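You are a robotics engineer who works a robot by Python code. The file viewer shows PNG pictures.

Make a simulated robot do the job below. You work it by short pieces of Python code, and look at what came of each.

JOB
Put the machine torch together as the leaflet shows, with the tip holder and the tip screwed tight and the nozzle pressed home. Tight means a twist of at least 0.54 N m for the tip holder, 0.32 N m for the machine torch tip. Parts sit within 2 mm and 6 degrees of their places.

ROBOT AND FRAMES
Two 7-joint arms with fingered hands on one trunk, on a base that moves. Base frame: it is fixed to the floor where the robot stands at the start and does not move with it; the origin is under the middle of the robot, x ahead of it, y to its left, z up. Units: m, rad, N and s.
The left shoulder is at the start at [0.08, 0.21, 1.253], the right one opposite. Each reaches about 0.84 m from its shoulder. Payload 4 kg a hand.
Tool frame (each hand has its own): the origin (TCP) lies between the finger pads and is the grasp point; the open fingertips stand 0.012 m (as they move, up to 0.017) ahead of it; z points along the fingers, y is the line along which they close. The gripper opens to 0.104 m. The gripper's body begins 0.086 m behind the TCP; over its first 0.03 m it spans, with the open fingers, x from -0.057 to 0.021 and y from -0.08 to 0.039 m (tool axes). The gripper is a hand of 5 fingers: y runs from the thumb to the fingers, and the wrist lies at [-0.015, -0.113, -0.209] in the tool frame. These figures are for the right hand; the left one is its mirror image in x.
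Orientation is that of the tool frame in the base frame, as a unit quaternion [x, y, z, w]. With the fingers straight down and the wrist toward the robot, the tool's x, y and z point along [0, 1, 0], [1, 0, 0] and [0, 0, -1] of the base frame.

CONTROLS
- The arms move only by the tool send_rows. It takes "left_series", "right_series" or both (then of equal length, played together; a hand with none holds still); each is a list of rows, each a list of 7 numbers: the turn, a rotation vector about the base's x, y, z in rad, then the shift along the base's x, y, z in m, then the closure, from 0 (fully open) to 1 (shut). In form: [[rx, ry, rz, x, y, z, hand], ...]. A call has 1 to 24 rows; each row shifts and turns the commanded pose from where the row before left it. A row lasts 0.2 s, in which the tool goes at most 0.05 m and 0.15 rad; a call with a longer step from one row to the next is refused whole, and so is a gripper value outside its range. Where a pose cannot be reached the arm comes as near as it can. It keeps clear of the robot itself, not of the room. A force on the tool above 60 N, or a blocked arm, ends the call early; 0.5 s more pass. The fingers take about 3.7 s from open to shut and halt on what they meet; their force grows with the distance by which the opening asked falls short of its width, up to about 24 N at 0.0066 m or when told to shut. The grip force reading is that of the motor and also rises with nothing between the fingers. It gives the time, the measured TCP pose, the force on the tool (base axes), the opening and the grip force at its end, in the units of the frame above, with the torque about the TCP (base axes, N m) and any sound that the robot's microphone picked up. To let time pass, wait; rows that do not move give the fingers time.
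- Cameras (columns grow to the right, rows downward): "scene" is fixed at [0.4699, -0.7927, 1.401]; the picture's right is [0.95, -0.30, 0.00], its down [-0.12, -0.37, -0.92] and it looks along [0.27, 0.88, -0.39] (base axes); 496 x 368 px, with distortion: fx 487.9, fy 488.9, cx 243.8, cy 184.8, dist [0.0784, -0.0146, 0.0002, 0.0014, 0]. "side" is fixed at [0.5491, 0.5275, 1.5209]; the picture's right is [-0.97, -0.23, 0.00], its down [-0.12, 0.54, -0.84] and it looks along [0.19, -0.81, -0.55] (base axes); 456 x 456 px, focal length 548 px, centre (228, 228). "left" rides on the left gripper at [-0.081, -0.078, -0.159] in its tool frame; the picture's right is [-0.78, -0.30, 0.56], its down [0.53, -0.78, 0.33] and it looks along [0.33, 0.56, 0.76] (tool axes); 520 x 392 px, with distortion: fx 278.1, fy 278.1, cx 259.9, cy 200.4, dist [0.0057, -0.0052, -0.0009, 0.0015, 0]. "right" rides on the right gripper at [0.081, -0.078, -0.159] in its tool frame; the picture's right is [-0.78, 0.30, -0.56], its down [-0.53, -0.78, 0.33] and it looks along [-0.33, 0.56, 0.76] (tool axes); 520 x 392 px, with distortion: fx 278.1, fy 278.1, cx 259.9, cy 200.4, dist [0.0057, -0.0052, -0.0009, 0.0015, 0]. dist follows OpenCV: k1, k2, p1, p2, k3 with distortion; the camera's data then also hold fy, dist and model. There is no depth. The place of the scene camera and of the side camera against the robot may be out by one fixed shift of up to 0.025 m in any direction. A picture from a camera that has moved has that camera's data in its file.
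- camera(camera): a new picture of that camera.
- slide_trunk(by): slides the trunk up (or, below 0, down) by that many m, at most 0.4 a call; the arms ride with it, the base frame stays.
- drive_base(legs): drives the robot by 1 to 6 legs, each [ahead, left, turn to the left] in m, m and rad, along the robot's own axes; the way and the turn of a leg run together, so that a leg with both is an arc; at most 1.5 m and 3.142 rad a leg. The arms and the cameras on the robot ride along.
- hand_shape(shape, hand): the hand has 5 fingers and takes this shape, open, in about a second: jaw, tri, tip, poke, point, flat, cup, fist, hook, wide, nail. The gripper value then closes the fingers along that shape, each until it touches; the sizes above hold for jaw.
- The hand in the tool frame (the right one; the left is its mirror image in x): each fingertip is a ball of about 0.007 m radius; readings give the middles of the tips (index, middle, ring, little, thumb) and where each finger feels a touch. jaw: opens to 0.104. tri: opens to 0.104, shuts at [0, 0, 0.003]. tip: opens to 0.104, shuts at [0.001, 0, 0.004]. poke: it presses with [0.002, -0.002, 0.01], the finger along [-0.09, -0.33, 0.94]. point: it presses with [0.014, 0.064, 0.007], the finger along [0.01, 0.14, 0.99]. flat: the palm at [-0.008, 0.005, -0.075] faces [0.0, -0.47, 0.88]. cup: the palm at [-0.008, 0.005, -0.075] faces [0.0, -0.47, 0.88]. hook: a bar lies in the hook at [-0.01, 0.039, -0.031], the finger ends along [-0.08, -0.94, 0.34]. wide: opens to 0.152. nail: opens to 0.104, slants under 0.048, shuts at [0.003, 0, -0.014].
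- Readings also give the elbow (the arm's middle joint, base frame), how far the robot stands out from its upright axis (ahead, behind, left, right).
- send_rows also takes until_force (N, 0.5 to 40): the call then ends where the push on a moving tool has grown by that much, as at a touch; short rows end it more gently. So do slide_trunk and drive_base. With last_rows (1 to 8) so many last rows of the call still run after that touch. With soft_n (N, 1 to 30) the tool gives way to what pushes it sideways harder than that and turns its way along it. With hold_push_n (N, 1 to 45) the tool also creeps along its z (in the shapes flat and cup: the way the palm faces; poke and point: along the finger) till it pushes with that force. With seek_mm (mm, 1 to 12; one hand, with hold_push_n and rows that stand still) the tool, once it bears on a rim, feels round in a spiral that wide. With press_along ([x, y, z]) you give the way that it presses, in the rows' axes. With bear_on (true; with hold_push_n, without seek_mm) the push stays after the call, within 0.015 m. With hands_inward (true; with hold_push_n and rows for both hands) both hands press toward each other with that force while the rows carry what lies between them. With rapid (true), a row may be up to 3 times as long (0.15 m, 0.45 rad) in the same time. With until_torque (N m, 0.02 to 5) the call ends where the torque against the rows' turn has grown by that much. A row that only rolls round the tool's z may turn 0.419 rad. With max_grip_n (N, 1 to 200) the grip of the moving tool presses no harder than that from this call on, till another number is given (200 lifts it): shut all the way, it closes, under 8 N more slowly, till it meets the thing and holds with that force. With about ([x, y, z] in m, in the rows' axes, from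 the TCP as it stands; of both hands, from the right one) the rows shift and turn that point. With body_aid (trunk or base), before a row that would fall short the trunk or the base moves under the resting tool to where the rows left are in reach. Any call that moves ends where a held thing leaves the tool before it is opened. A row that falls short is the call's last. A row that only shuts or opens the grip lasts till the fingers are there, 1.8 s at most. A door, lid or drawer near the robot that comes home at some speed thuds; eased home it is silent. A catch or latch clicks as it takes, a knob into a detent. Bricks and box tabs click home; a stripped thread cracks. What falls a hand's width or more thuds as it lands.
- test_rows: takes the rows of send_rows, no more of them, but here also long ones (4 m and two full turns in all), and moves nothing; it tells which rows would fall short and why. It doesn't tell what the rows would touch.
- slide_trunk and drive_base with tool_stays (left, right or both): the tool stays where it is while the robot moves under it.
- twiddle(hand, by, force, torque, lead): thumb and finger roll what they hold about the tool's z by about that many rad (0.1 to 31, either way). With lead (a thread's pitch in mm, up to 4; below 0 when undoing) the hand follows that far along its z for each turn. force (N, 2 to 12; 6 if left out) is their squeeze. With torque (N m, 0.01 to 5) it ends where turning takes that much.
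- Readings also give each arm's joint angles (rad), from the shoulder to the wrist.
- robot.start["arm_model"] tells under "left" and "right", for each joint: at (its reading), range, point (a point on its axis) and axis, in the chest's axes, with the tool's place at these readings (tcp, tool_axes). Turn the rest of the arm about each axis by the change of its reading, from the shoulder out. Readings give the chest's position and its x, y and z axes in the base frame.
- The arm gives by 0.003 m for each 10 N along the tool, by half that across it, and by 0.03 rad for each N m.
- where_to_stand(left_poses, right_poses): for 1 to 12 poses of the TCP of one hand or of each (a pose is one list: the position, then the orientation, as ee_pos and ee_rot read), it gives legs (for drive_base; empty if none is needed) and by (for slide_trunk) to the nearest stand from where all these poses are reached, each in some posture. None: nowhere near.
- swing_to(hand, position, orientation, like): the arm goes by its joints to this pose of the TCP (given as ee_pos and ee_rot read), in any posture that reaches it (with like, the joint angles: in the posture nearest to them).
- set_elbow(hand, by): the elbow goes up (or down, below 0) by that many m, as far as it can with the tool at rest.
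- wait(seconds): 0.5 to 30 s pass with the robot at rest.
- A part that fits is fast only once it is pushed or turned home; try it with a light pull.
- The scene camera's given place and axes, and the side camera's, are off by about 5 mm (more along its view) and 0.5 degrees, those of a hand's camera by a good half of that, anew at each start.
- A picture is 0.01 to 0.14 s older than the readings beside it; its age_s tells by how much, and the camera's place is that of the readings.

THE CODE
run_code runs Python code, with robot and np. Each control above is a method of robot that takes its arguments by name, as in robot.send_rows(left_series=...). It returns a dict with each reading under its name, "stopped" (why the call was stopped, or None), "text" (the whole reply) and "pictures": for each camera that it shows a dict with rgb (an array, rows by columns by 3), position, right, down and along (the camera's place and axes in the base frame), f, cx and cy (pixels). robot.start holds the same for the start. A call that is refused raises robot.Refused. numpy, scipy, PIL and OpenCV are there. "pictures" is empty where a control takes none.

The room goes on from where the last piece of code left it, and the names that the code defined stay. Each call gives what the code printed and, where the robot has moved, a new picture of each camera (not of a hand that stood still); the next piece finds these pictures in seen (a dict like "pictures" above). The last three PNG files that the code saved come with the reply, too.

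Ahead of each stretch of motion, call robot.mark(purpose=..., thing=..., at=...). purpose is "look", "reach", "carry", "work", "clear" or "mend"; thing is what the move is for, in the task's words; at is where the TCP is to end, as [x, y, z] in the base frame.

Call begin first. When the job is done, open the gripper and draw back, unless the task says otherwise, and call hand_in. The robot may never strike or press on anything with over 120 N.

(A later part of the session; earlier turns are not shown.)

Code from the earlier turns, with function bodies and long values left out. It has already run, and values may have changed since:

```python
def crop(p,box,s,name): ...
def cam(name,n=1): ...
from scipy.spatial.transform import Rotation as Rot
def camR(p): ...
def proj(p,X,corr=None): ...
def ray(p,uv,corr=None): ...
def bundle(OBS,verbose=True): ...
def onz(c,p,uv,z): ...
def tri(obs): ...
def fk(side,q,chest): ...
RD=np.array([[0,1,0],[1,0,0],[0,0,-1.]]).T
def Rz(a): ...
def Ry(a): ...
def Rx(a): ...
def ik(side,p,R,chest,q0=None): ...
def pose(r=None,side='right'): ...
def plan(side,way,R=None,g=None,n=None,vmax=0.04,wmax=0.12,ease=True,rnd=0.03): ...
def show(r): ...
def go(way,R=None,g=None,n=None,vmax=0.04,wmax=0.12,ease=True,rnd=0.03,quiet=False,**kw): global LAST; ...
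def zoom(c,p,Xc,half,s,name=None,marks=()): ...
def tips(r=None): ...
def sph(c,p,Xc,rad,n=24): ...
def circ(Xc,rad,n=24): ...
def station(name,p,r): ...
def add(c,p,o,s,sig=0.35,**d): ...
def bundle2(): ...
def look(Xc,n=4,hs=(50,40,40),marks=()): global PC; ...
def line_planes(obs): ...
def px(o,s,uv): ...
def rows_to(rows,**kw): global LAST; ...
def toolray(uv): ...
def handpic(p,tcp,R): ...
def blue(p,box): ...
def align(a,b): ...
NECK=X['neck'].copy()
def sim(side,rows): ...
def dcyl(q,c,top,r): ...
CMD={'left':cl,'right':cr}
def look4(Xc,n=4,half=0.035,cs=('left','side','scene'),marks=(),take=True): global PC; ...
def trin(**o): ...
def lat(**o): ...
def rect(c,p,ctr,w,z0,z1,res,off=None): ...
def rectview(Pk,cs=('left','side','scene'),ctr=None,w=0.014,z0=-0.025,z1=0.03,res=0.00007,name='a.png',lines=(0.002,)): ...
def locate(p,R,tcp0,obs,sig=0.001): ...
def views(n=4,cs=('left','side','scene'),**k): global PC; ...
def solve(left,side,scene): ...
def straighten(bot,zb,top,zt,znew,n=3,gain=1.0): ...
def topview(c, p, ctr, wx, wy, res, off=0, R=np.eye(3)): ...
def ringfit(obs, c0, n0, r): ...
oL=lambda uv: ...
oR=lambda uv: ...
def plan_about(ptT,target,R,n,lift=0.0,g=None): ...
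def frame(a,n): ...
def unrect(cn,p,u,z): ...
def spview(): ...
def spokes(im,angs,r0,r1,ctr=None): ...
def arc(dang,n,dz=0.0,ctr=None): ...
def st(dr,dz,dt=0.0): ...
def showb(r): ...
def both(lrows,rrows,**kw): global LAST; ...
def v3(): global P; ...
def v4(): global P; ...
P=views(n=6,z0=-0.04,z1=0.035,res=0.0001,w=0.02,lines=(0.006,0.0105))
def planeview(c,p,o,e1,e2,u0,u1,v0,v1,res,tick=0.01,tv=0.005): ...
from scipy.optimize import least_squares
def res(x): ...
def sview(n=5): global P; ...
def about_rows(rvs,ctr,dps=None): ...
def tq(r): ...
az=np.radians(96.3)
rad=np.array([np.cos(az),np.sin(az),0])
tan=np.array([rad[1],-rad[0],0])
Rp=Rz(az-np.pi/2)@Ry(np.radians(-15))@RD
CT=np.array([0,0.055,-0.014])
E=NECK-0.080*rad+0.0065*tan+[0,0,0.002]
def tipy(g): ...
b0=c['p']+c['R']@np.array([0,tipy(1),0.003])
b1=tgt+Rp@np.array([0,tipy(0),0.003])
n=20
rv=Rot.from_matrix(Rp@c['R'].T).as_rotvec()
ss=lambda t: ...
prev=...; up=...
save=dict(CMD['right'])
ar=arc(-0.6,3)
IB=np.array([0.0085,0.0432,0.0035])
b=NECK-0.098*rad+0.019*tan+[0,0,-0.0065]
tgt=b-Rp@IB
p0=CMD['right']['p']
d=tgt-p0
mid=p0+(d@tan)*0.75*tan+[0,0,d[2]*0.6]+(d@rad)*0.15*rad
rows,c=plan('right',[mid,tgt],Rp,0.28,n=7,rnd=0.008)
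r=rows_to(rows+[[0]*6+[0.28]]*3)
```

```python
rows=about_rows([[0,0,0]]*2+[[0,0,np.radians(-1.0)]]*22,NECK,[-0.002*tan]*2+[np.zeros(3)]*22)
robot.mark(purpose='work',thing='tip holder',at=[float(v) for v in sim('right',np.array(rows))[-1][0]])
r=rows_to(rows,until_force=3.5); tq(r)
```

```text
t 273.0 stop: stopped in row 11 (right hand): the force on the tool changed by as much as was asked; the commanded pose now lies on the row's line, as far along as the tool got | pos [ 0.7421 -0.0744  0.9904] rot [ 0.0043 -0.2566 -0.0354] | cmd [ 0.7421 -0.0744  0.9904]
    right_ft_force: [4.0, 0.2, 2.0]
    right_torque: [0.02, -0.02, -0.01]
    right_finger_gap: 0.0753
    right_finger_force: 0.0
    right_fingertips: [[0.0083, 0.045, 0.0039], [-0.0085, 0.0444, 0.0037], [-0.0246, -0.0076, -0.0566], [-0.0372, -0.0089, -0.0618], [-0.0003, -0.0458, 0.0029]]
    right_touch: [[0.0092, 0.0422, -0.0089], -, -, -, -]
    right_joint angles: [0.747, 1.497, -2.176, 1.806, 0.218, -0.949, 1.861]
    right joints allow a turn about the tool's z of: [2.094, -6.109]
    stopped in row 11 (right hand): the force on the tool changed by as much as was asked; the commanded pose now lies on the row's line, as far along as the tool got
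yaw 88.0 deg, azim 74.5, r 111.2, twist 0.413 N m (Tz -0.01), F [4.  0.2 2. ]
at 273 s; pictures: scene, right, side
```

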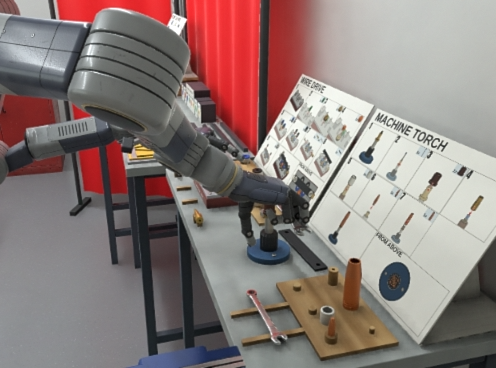

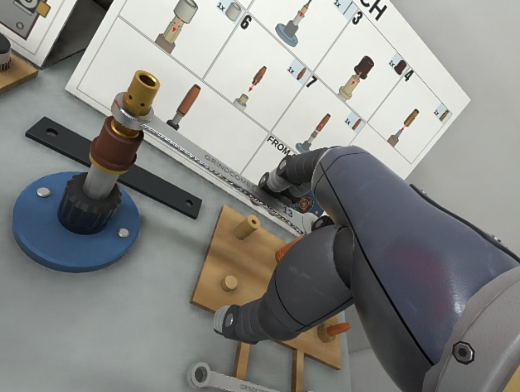

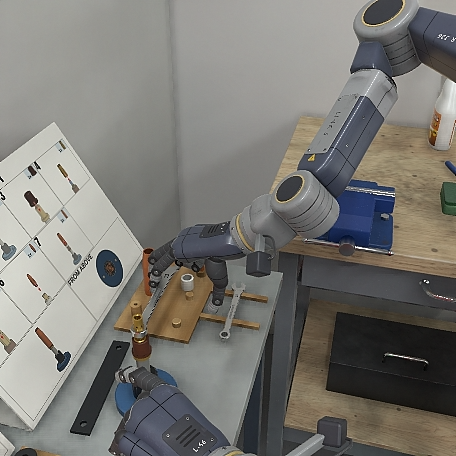

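```python
def tq2(r,k=0):
    p,R=pose(r); F=np.array(r.get('right_mean force',r['right_ft_force']))
    tc=[t for t in (r.get('right_touch') or []) if t is not None]
    if not tc: return 0.0
    d=p+R@np.mean(tc,0)-NECK; t=d[0]*F[1]-d[1]*F[0]; print('   by touch point: r %.1f z %.1f twist %.3f'%(1000*np.hypot(*d[:2]),d[2]*1000,t)); return t
still=lambda n:[[0]*6+[CMD['right']['g']]]*n
r=rows_to(arc(np.radians(-3.0),4,dz=0.001)+still(4),until_force=3.5); tq(r); tq2(r)
```

```text
t 274.9 stop: None | pos [ 0.7369 -0.0736  0.9912] rot [-0.0071 -0.2568 -0.0922] | cmd [ 0.7365 -0.0727  0.9914]
    right_ft_force: [3.3, 1.4, 2.7]
    right_mean force: [4.01, 0.59, 1.87]
    right_torque: [0.01, 0.0, 0.0]
    right_finger_gap: 0.0755
    right_finger_force: 0.0
    right_fingertips: [[0.0078, 0.0443, 0.0033], [-0.0085, 0.0444, 0.0037], [-0.0246, -0.0076, -0.0566], [-0.0372, -0.0089, -0.0618], [-0.0003, -0.0458, 0.0029]]
    right_touch: [[0.0091, 0.0427, -0.0095], -, -, -, -]
    right_joint angles: [0.726, 1.478, -2.159, 1.824, 0.236, -1.044, 1.878]
    right joints allow a turn about the tool's z of: [2.094, -6.283]
yaw 84.7 deg, azim 71.9, r 111.9, twist 0.406 N m (Tz 0.00), F [4.01 0.59 1.87]
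   by touch point: r 101.1 z 4.0 twist 0.408
at 275 s; pictures: scene, right, side
```

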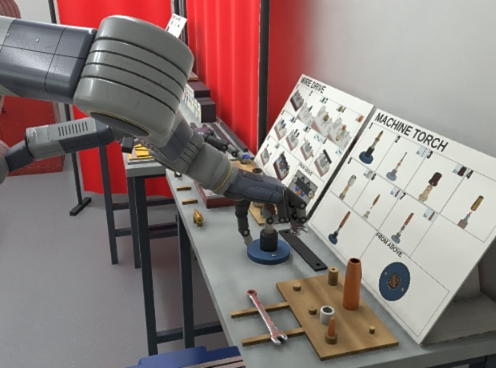

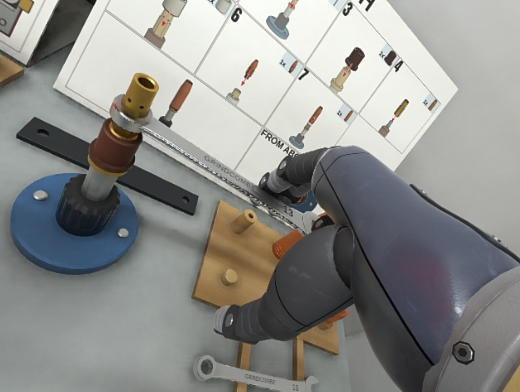

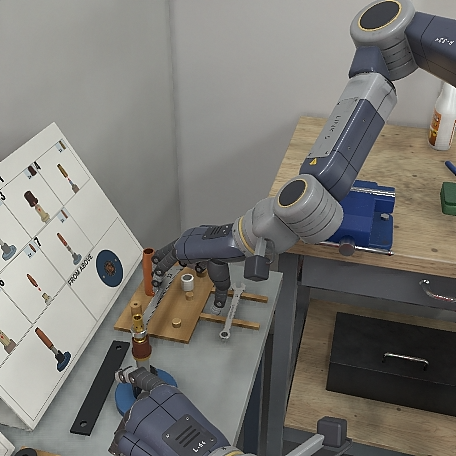

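```python
r=rows_to(arc(np.radians(-8.0),9,dz=0.001)+still(4),until_force=2.8); tq(r); tq2(r)
print(r['right_elbow'])
```

```text
t 277.7 stop: None | pos [ 0.7245 -0.0677  0.9935] rot [-0.0227 -0.2559 -0.2317] | cmd [ 0.7222 -0.0668  0.9924]
    right_ft_force: [7.0, 0.4, 1.1]
    right_mean force: [6.9, 0.03, 2.19]
    right_torque: [-0.04, 0.03, 0.05]
    right_finger_gap: 0.076
    right_finger_force: 0.1
    right_fingertips: [[0.0082, 0.0457, 0.0036], [-0.0089, 0.043, 0.004], [-0.0246, -0.0076, -0.0566], [-0.0372, -0.0089, -0.0618], [-0.0003, -0.0458, 0.0029]]
    right_touch: [[0.0089, 0.0429, -0.0091], -, -, -, -]
    right_joint angles: [0.668, 1.431, -2.124, 1.85, 0.279, -1.251, 1.946]
    right joints allow a turn about the tool's z of: [1.745, -6.283]
yaw 76.7 deg, azim 64.8, r 111.0, twist 0.742 N m (Tz 0.05), F [6.9  0.03 2.19]
   by touch point: r 101.2 z 6.0 twist 0.696
[0.5041, -0.3093, 1.3016]
at 278 s; pictures: scene, right, side
```

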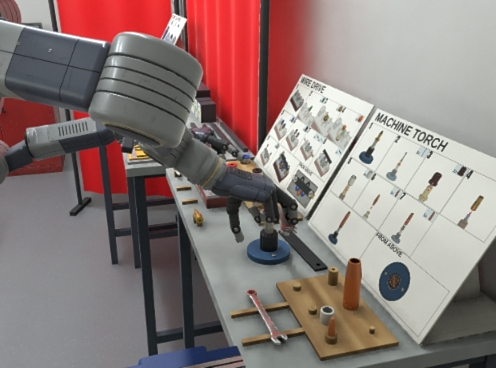

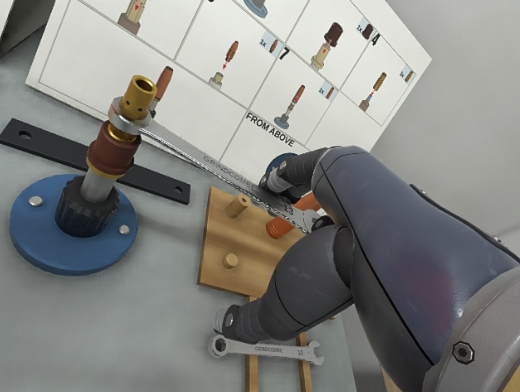

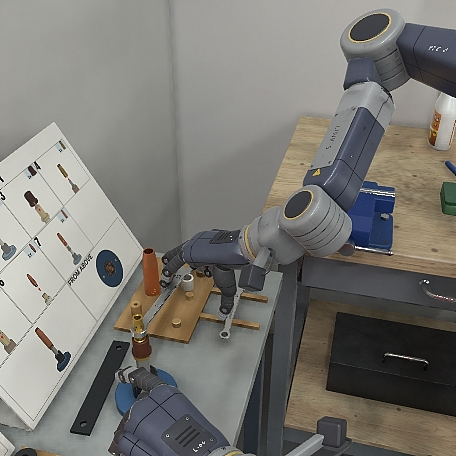

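```python
az=np.radians(78); rad=np.array([np.cos(az),np.sin(az),0]); tan=np.array([rad[1],-rad[0],0])
sview()
rectview(P,cs=('left','side','right'),z0=-0.04,z1=0.035,res=0.0001,w=0.02,lines=(0.006,0.0105),name='b.png')
crop(P['right'],(90,60,350,250),5,'c.png')
```

```text
left right = [-0.5323 -0.8466]
side right = [-0.9119 -0.4104]
scene right = [ 0.9392 -0.3434]
panel width 401 mm/px 0.1
left right = [-0.5323 -0.8466]
side right = [-0.9119 -0.4104]
right right = [-0.0294 -0.9996]
panel width 401 mm/px 0.1
at 278 s; pictures: a.png, b.png, c.png
```

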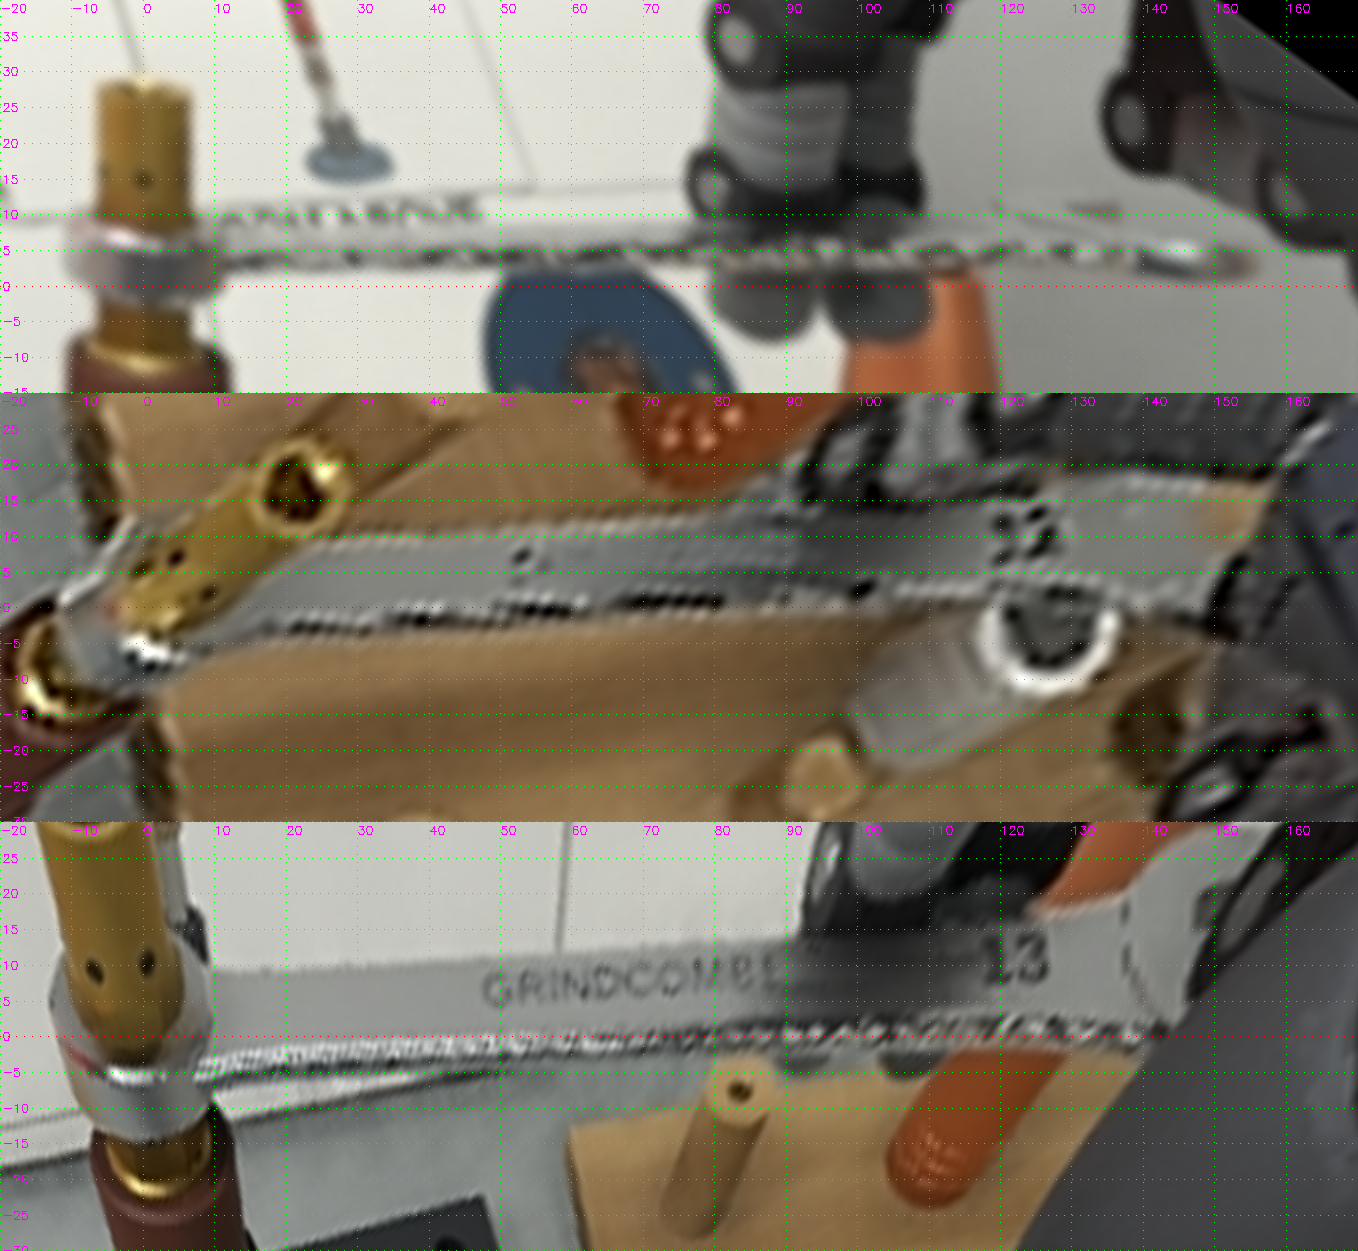

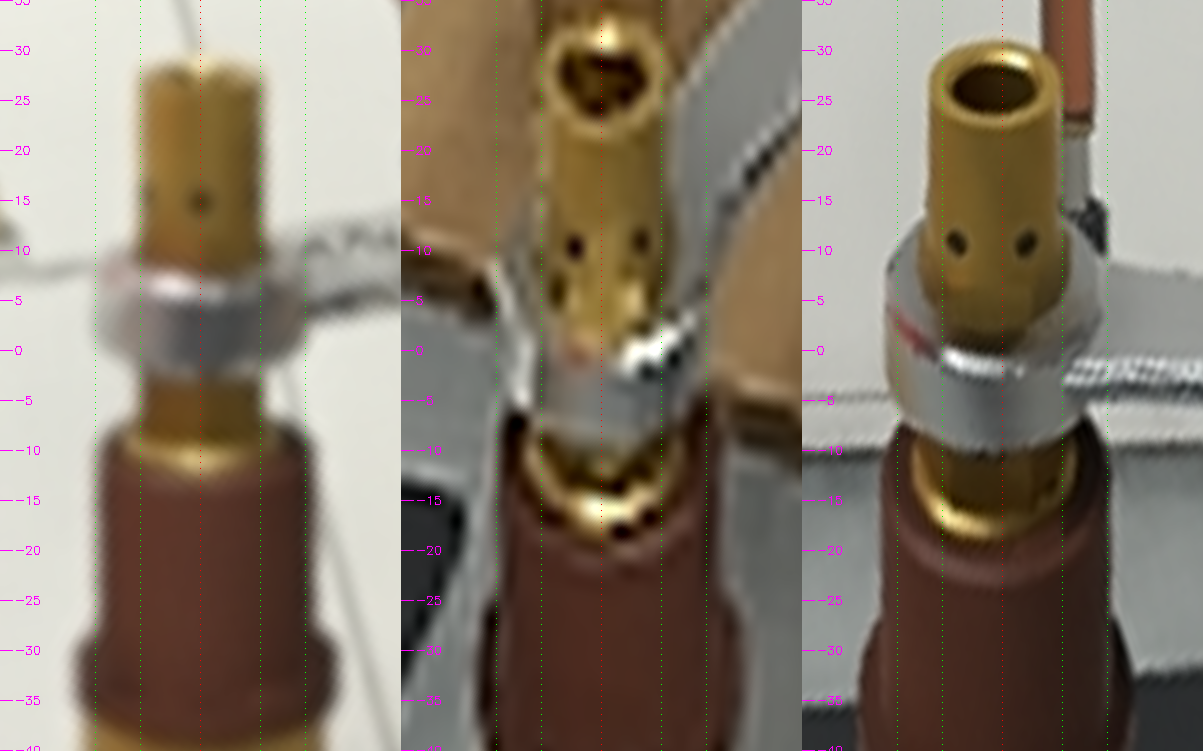

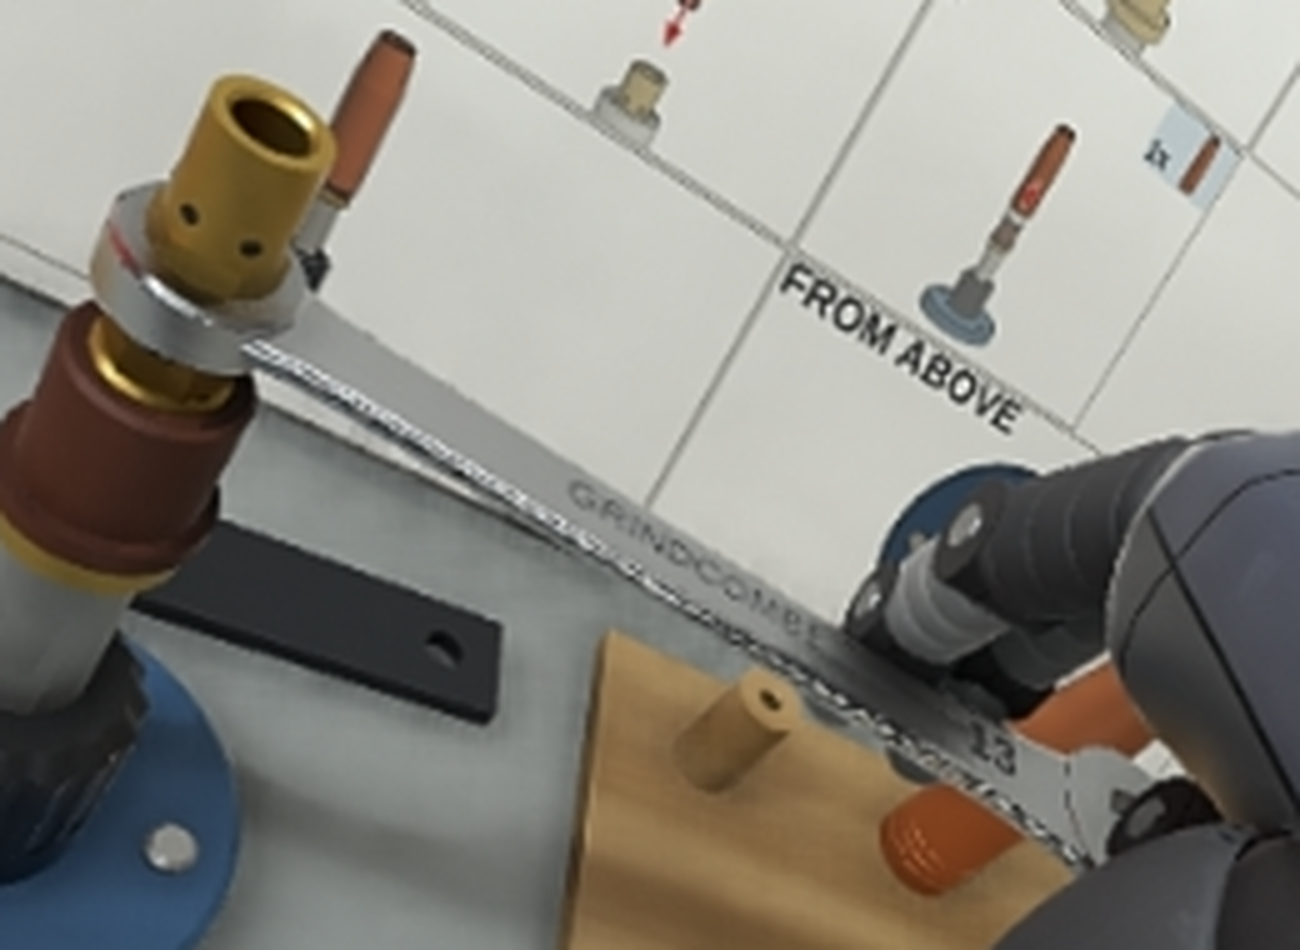

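```python
az=np.radians(81.5); rad=np.array([np.cos(az),np.sin(az),0]); tan=np.array([rad[1],-rad[0],0])
Rg=Rz(az-np.pi/2)@RD
def tipy(g): return np.interp(g,[0,0.28,0.76,1.0],[0.059,0.0445,0.0184,0.007])
tg=NECK-0.077*rad+[0,0,0.0035]+0.0015*tan
c=CMD['right']; b0=c['p']+c['R']@np.array([0,tipy(c['g']),0.003]); g1=0.74; b1=tg+Rg@np.array([0,tipy(g1),0.003])
n=11; rv=Rot.from_matrix(Rg@c['R'].T).as_rotvec(); rows=[]; prev=c['p']; up=0
f=lambda q:np.round(1000*np.array([-(q-NECK)@rad,(q-NECK)@tan,(q-NECK)[2]]),1)
print(f(b0))
for i in range(1,n+1):
    t=i/n; u=ss(t); g=0.28+(g1-0.28)*max(0,(i-1)/(n-1)); Ri=Rot.from_rotvec(rv*u).as_matrix()@c['R']; d=b1-b0
    b=b0+(d@tan)*tan*ss(t/0.3)+(d-(d@tan)*tan)*ss((t-0.15)/0.85)
    p=b-Ri@np.array([0,tipy(g),0.003]); rows.append([float(v) for v in list(rv*(u-up))+list(p-prev)+[g]]); prev=p; up=u
    print(round(g,2),f(b))
print(robot.test_rows(right_series=rows)['text'])
robot.mark(purpose='reach',thing='13 mm spanner',at=[float(v) for v in tg])
r=rows_to(rows)
sview()
```

```text
[109.3   9.4  -6.5]
0.28 [109.3  11.9  -6.5]
0.33 [109.1  17.   -6.4]
0.37 [107.4  20.7  -6.1]
0.42 [104.2  21.   -5.4]
0.46 [99.8 21.  -4.4]
0.51 [94.8 21.  -3.3]
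0.56 [89.7 21.  -2.2]
0.6 [84.8 21.  -1.2]
0.65 [80.8 21.  -0.3]
0.69 [78.  21.   0.3]
0.74 [77.  21.   0.5]
every row is in reach
right fingertips at the last pose, as now bent (base frame): [[0.807, -0.043, 1.006], [0.804, -0.059, 1.006], [0.751, -0.067, 1.066], [0.747, -0.079, 1.072], [0.716, -0.037, 1.007]]
t 280.5 stop: None | pos [ 0.7617 -0.0434  1.0093] rot [-0.0014 -0.0014 -0.1529] | cmd [ 0.7619 -0.0436  1.0108]
    right_ft_force: [0.2, -0.2, -0.1]
    right_torque: [0.03, 0.02, -0.01]
    right_finger_gap: 0.0284
    right_finger_force: 0.0
    right_fingertips: [[0.0087, 0.0216, 0.0039], [-0.0099, 0.021, 0.004], [-0.0246, -0.0076, -0.0566], [-0.0359, -0.0079, -0.0624], [-0.0002, -0.0218, 0.0033]]
    right_joint angles: [0.576, 1.56, -1.977, 1.613, 0.822, -1.028, 1.538]
    right joints allow a turn about the tool's z of: [2.443, -0.698]
left right = [-0.5323 -0.8466]
side right = [-0.9119 -0.4104]
scene right = [ 0.9392 -0.3434]
panel width 401 mm/px 0.1
at 281 s; pictures: scene, right, side, a.png
```

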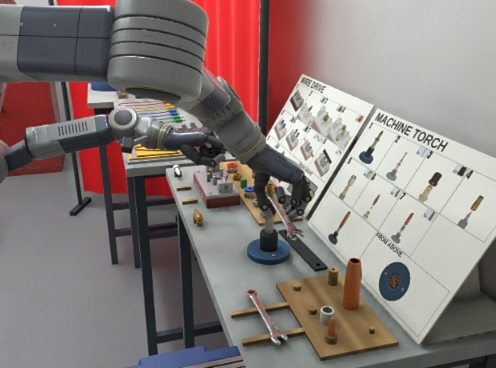

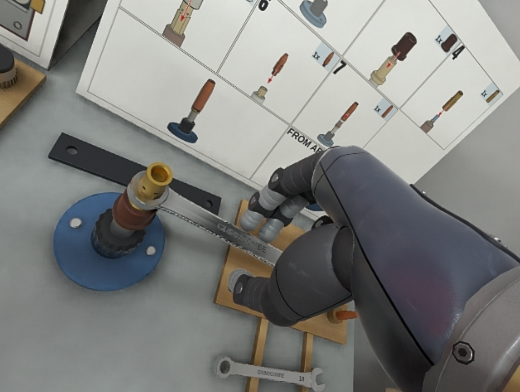

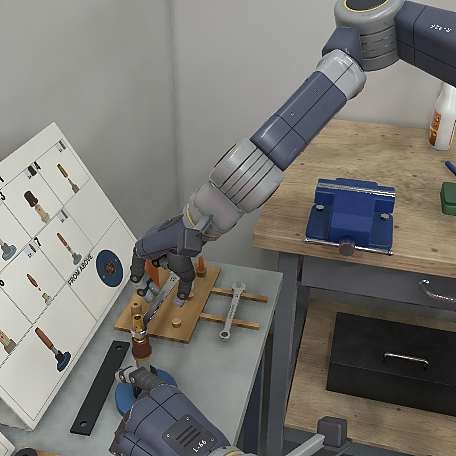

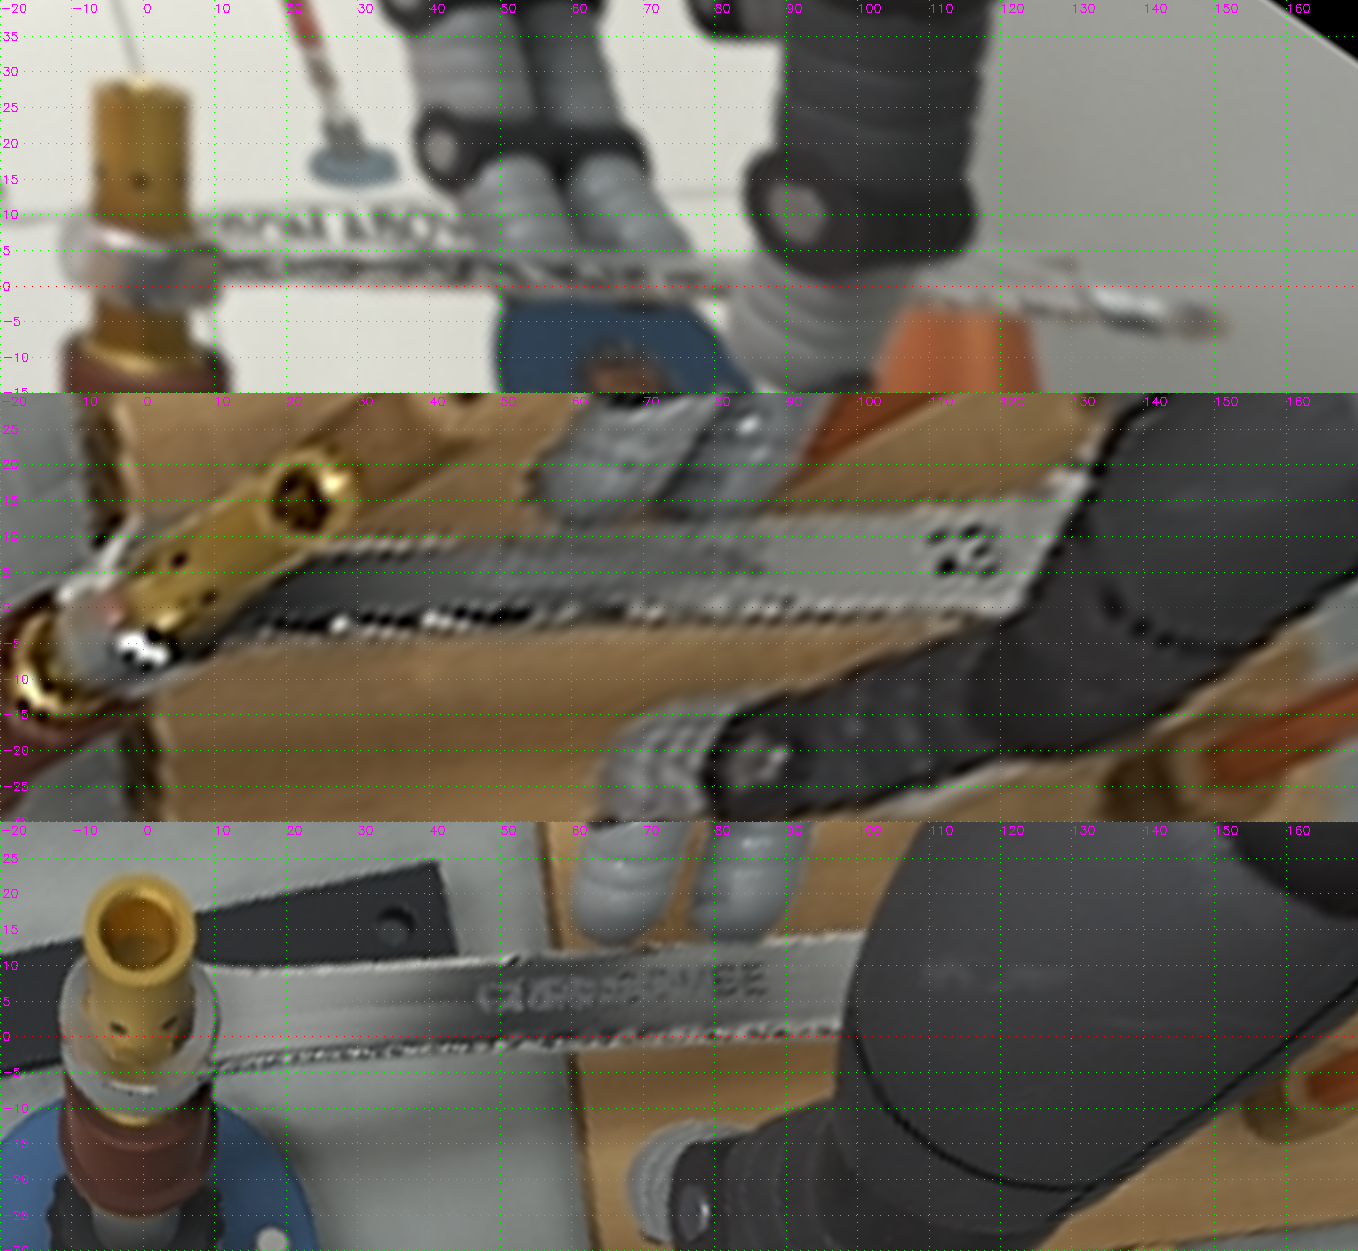

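```python
def shaftfit(L,S,Rr,zp=0.003,off=1.0):
    obs=[('left',NECK-u/1e3*rad+[0,0,v/1e3]) for u,v in L]+[('side',NECK-u/1e3*rad+v/1e3*tan+[0,0,zp]) for u,v in S]+[('right',NECK-u/1e3*rad+(v-off)/1e3*tan+[0,0,zp]) for u,v in Rr]
    def res(x):
        o=NECK+[0,0,x[0]]; d=-rad+x[1]*tan+[0,0,x[2]]; out=[]
        for c,q in obs:
            v=q-P[c]['position']; n=np.cross(v,d); n/=np.linalg.norm(n); out.append((q-o)@n*1000)
        return out
    s=least_squares(res,[0.005,0,0]); print(s.x,np.degrees(s.x[1:]),np.round(s.fun,2)); return s.x
x=shaftfit([(20,3.8),(80,1.5)],[(35,3.15),(100,6.1)],[(25,2.75),(95,7.25)])
print('at 77:',1000*(x[0]+0.077*x[2]),77*x[1])
```

```text
[ 0.0046  0.0866 -0.0615] [ 4.9595 -3.5224] [-0.01  0.   -0.38  0.12  0.38 -0.09]
at 77: -0.17621619962744292 6.665114860553561
at 281 s; pictures: none, as the robot has not moved
```

```python
tg=CMD['right']['p']+0.0049*tan
az=np.radians(86.0); rad=np.array([np.cos(az),np.sin(az),0]); tan=np.array([rad[1],-rad[0],0])
Rg=Rz(az-np.pi/2)@RD
rows,c=plan('right',[tg],Rg,0.81,n=3)
r=rows_to(rows+[[0]*6+[1.0]]*4,max_grip_n=7)
sview()
```

```text
t 283.3 stop: None | pos [ 0.7661 -0.044   1.0108] rot [-0.0028  0.     -0.075 ] | cmd [ 0.7667 -0.0443  1.0108]
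    right_ft_force: [0.5, 0.7, -0.7]
    right_mean force: [0.21, -0.18, -0.13]
    right_torque: [-0.02, -0.01, 0.01]
    right_finger_gap: 0.0117
    right_finger_force: 7.3
    right_fingertips: [[0.0091, 0.0121, 0.0037], [-0.0088, 0.0117, 0.004], [-0.0244, -0.0072, -0.0628], [-0.0355, -0.0072, -0.0676], [0.0001, -0.0122, 0.0026]]
    right_touch: [[0.0087, 0.007, 0.0029], [-0.0088, 0.0065, 0.0042], -, -, [-0.0004, -0.0074, 0.003]]
    right_joint angles: [0.588, 1.578, -1.986, 1.597, 0.853, -0.953, 1.449]
    right joints allow a turn about the tool's z of: [2.443, -0.524]
left right = [-0.5323 -0.8466]
side right = [-0.9119 -0.4104]
scene right = [ 0.9392 -0.3434]
panel width 401 mm/px 0.1
at 283 s; pictures: scene, right, side, a.png
```

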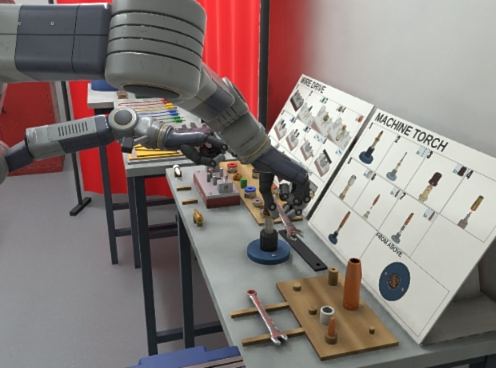

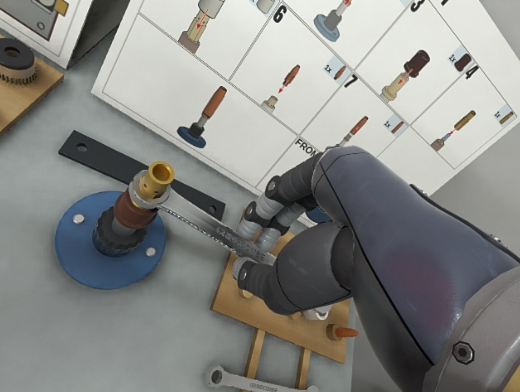

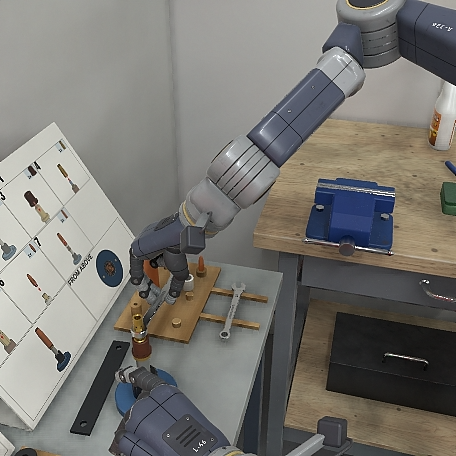

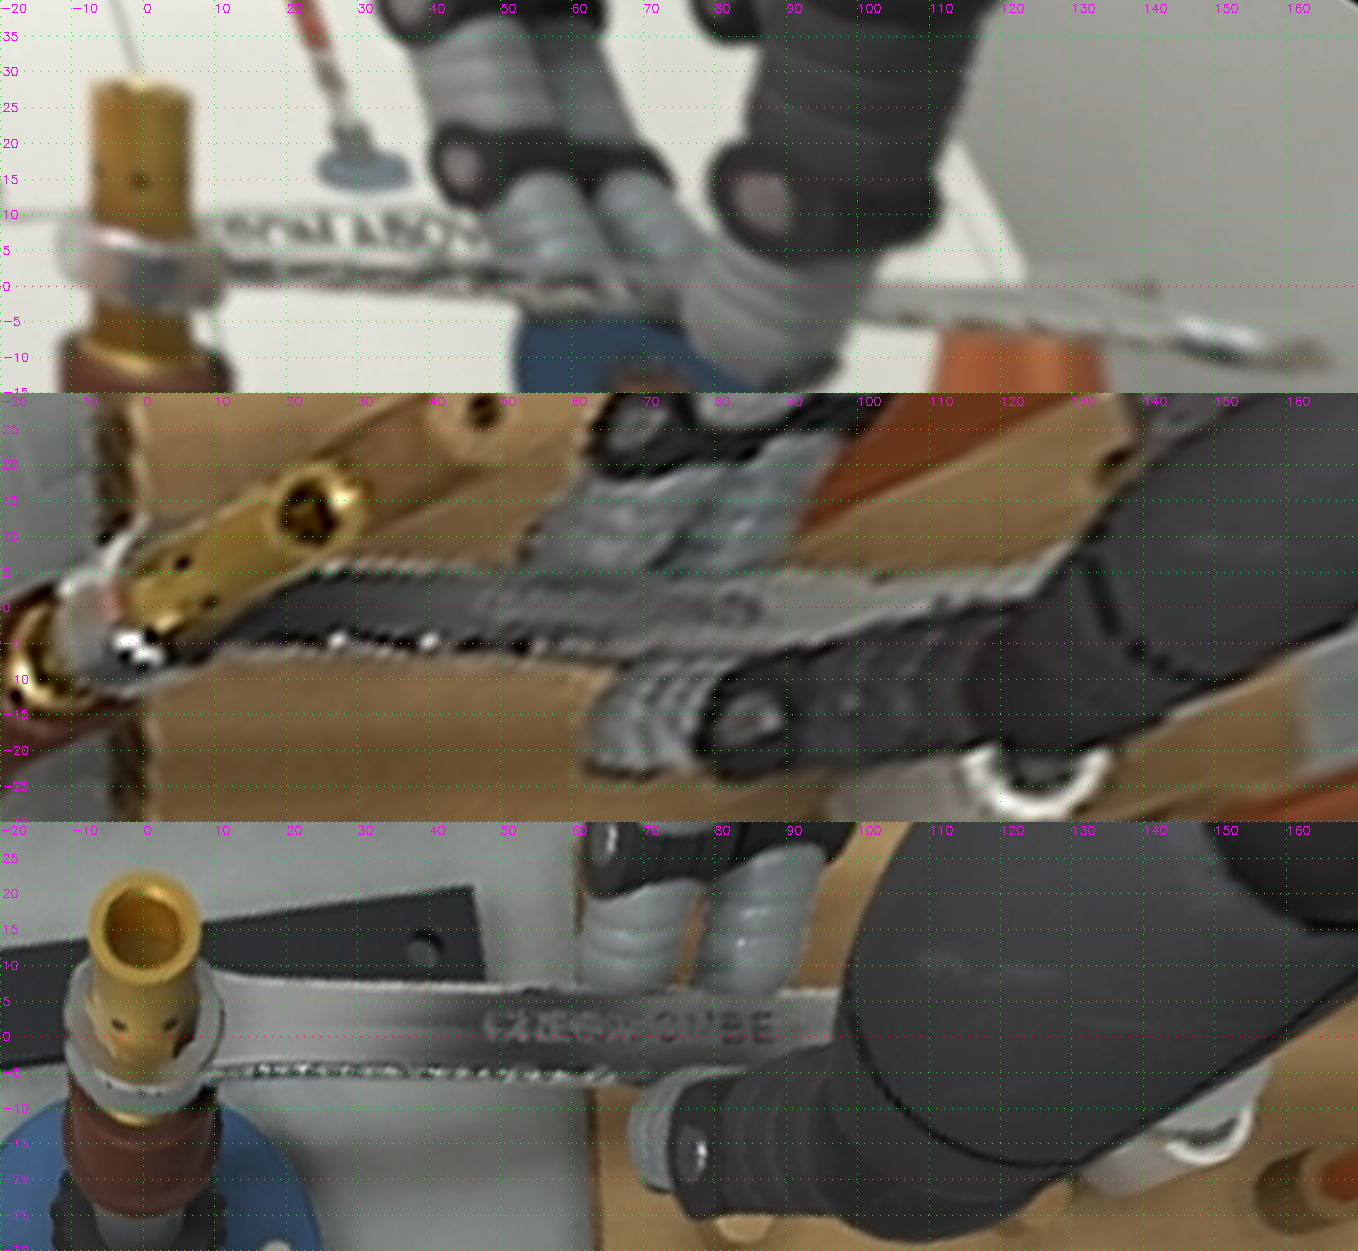

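```python
RC=NECK+[0,0,0.0046]
rows=about_rows([np.radians(-0.9)*tan]*3+[np.zeros(3)]*6,RC,[np.zeros(3)]*3+[[0,0,0.0012]]*2+[[0,0,0.0018]]*4)
robot.mark(purpose='carry',thing='13 mm spanner',at=[0.675,0.036,0.895])
r=rows_to(rows,until_force=3)
sview()
```

```text
t 285.6 stop: None | pos [ 0.7676 -0.0445  1.0247] rot [-0.0523  0.0071 -0.075 ] | cmd [ 0.7667 -0.0443  1.024 ]
    right_ft_force: [-0.3, 0.2, -0.5]
    right_torque: [0.02, 0.01, 0.05]
    right_finger_gap: 0.0117
    right_finger_force: 6.6
    right_fingertips: [[0.0091, 0.0121, 0.0037], [-0.0088, 0.0117, 0.004], [-0.0246, -0.0047, -0.0656], [-0.0371, -0.0047, -0.0708], [0.0001, -0.0122, 0.0026]]
    right_touch: [[0.0085, 0.0069, 0.0026], [-0.0093, 0.007, 0.0042], -, -, [0.0005, -0.0071, 0.003]]
    right_joint angles: [0.562, 1.613, -1.967, 1.602, 0.897, -1.018, 1.417]
    right joints allow a turn about the tool's z of: [2.269, -0.524]
left right = [-0.5323 -0.8466]
side right = [-0.9119 -0.4104]
scene right = [ 0.9392 -0.3434]
panel width 401 mm/px 0.1
at 286 s; pictures: scene, right, side, a.png
```

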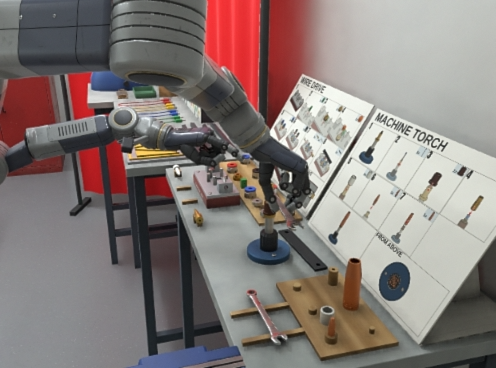

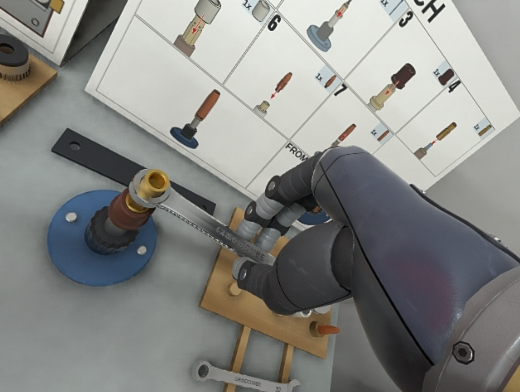

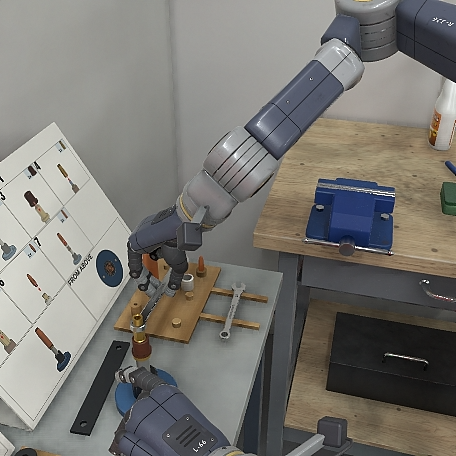

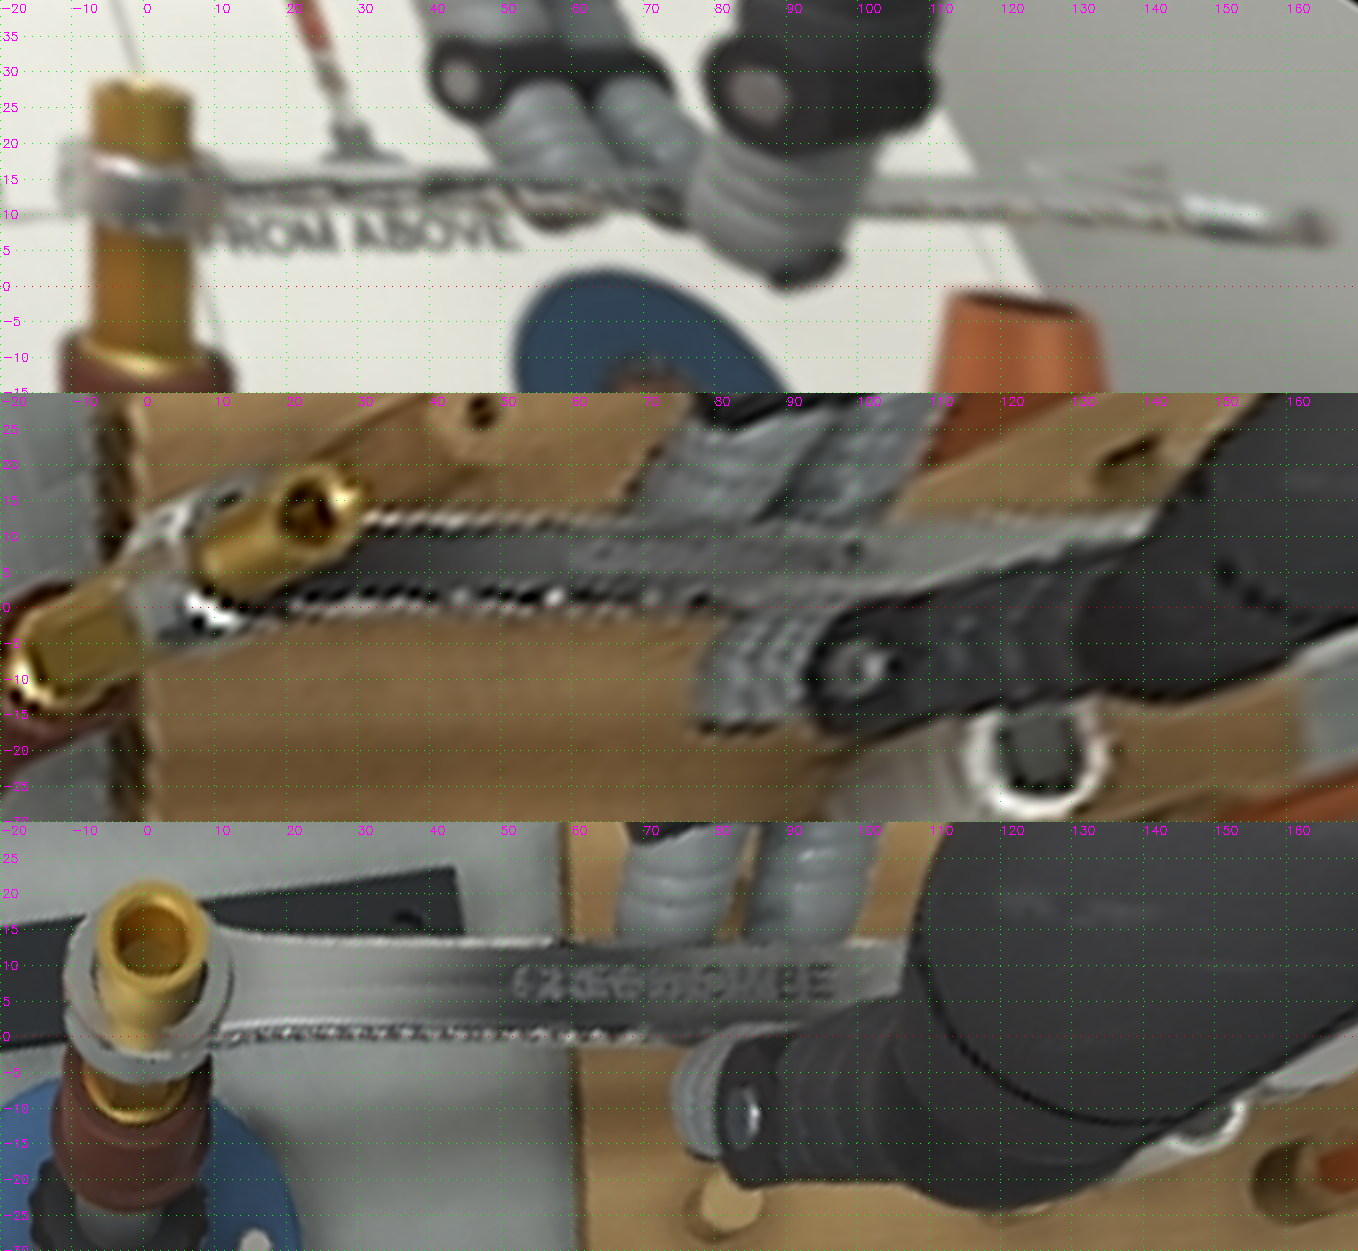

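```python
r=rows_to([st(0,d) for d in(0.002,0.0025,0.003,0.003,0.004,0.004,0.004,0.003)],until_force=3)
Rpl=Rz(-0.039-(az-np.pi/2))@CMD['right']['R']
pl=np.array([0.675,0.039,0.902])
rows,c=plan('right',[CMD['right']['p']+[-0.01,0,0.006],[0.682,-0.02,1.02],pl+[0,0,0.035],pl],Rpl,1.0,n=16,rnd=0.04)
for p,R in sim('right',np.array(rows)): print(np.round(p,3),np.round(p+R@[0.077,0,0],3),np.round(p+R@[0.081,-0.078,-0.159],3))
print(robot.test_rows(right_series=rows)['text'])
```

```text
t 287.7 stop: None | pos [ 0.7661 -0.0449  1.0504] rot [-0.0523  0.0071 -0.075 ] | cmd [ 0.7667 -0.0443  1.0495]
    right_ft_force: [0.4, -0.1, -0.2]
    right_torque: [-0.02, -0.02, -0.01]
    right_finger_gap: 0.0127
    right_finger_force: 6.9
    right_fingertips: [[0.0092, 0.0117, 0.0035], [-0.0084, 0.0118, 0.0029], [-0.0246, -0.0047, -0.0656], [-0.0371, -0.0047, -0.0708], [0.0001, -0.0119, 0.0017]]
    right_touch: [[0.0092, 0.0078, 0.0022], [-0.0097, 0.0071, 0.0029], -, -, [-0.0004, -0.0066, 0.0021]]
    right_joint angles: [0.574, 1.672, -1.929, 1.628, 0.963, -1.042, 1.388]
    right joints allow a turn about the tool's z of: [2.269, -2.793]
[ 0.765 -0.044  1.051] [0.77  0.032 1.047] [0.693 0.049 1.206]
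[ 0.758 -0.044  1.053] [0.763 0.033 1.049] [0.686 0.05  1.208]
[ 0.748 -0.041  1.05 ] [0.753 0.036 1.046] [0.676 0.052 1.205]
[ 0.735 -0.037  1.045] [0.74  0.04  1.041] [0.663 0.056 1.2  ]
[ 0.72  -0.032  1.038] [0.725 0.044 1.034] [0.648 0.061 1.193]
[ 0.704 -0.026  1.029] [0.709 0.05  1.026] [0.632 0.067 1.184]
[ 0.691 -0.018  1.017] [0.695 0.059 1.013] [0.618 0.075 1.172]
[ 0.682 -0.007  1.001] [0.686 0.07  0.998] [0.609 0.086 1.156]
[0.679 0.005 0.984] [0.683 0.082 0.981] [0.606 0.098 1.139]
[0.678 0.017 0.968] [0.681 0.094 0.964] [0.604 0.109 1.123]
[0.676 0.027 0.952] [0.68  0.104 0.948] [0.603 0.119 1.107]
[0.675 0.035 0.937] [0.679 0.112 0.933] [0.601 0.127 1.092]
[0.675 0.039 0.923] [0.678 0.116 0.919] [0.601 0.13  1.078]
[0.675 0.039 0.912] [0.678 0.116 0.908] [0.601 0.13  1.067]
[0.675 0.039 0.905] [0.678 0.116 0.901] [0.601 0.13  1.06 ]
[0.675 0.039 0.902] [0.678 0.116 0.898] [0.601 0.13  1.057]
every row is in reach
right fingertips at the last pose, as now bent (base frame): [[0.687, 0.047, 0.897], [0.686, 0.029, 0.899], [0.67, 0.017, 0.968], [0.669, 0.006, 0.974], [0.663, 0.039, 0.899]]
at 288 s; pictures: scene, right, side
```

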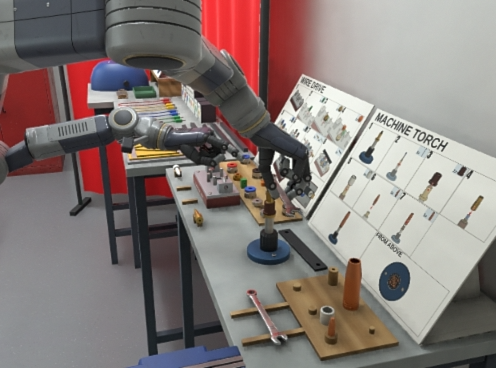

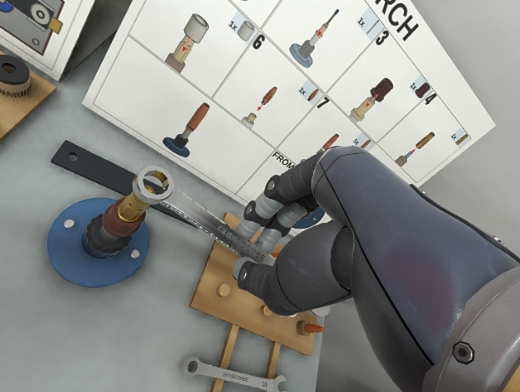

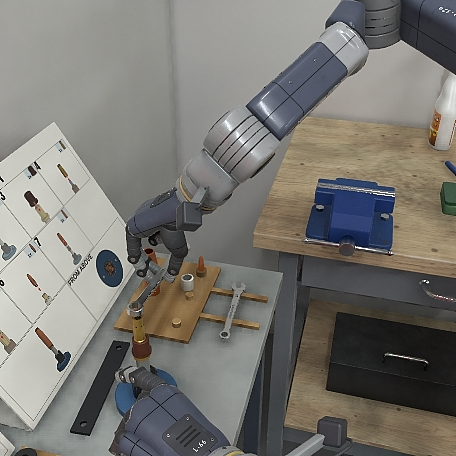

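```python
pl=np.array([0.675,0.037,0.900])
r=go([CMD['right']['p']+[-0.01,0,0.006],[0.682,-0.02,1.02],pl+[0,0,0.035],pl],Rpl,1.0,n=17,rnd=0.04)
if not r['stopped']:
    r=rows_to([st(0,-0.002)]*2+[st(0,-0.0015)]*5,until_force=2.5)
```

```text
t 291.6 stop: None | pos [0.6746 0.0373 0.8997] rot [-0.0552  0.0014 -0.041 ] | cmd [0.675 0.037 0.9  ]
    right_ft_force: [0.5, 0.7, -1.0]
    right_torque: [0.02, -0.02, -0.01]
    right_finger_gap: 0.0127
    right_finger_force: 6.8
    right_fingertips: [[0.0092, 0.0117, 0.0035], [-0.0084, 0.0118, 0.0029], [-0.0246, -0.0047, -0.0656], [-0.0371, -0.0047, -0.0708], [0.0001, -0.0119, 0.0017]]
    right_touch: [[0.0092, 0.0068, 0.003], [-0.0093, 0.007, 0.0032], -, -, [-0.0005, -0.0081, 0.0014]]
    right_joint angles: [0.328, 1.299, -2.168, 1.618, 0.492, -1.147, 1.854]
    right joints allow a turn about the tool's z of: [1.222, -1.047]
t 293.3 stop: stopped in row 6 (right hand): the force on the tool changed by as much as was asked; the commanded pose now lies on the row's line, as far along as the tool got | pos [0.6752 0.0381 0.8922] rot [-0.0552  0.0014 -0.041 ] | cmd [0.6752 0.0381 0.8922]
    right_ft_force: [0.2, 0.4, -1.6]
    right_torque: [0.01, 0.01, -0.01]
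    right_finger_gap: 0.0128
    right_finger_force: 7.1
    right_fingertips: [[0.0083, 0.0121, 0.0031], [-0.0084, 0.0118, 0.0029], [-0.0246, -0.0047, -0.0656], [-0.0371, -0.0047, -0.0708], [0.0001, -0.0119, 0.0017]]
    right_touch: [[0.0092, 0.0078, 0.0031], [-0.009, 0.0067, 0.0031], -, -, [-0.0002, -0.007, 0.0026]]
    right_joint angles: [0.325, 1.279, -2.171, 1.599, 0.476, -1.14, 1.855]
    right joints allow a turn about the tool's z of: [1.222, -1.047]
    stopped in row 6 (right hand): the force on the tool changed by as much as was asked; the commanded pose now lies on the row's line, as far along as the tool got
at 293 s; pictures: scene, right, side
```

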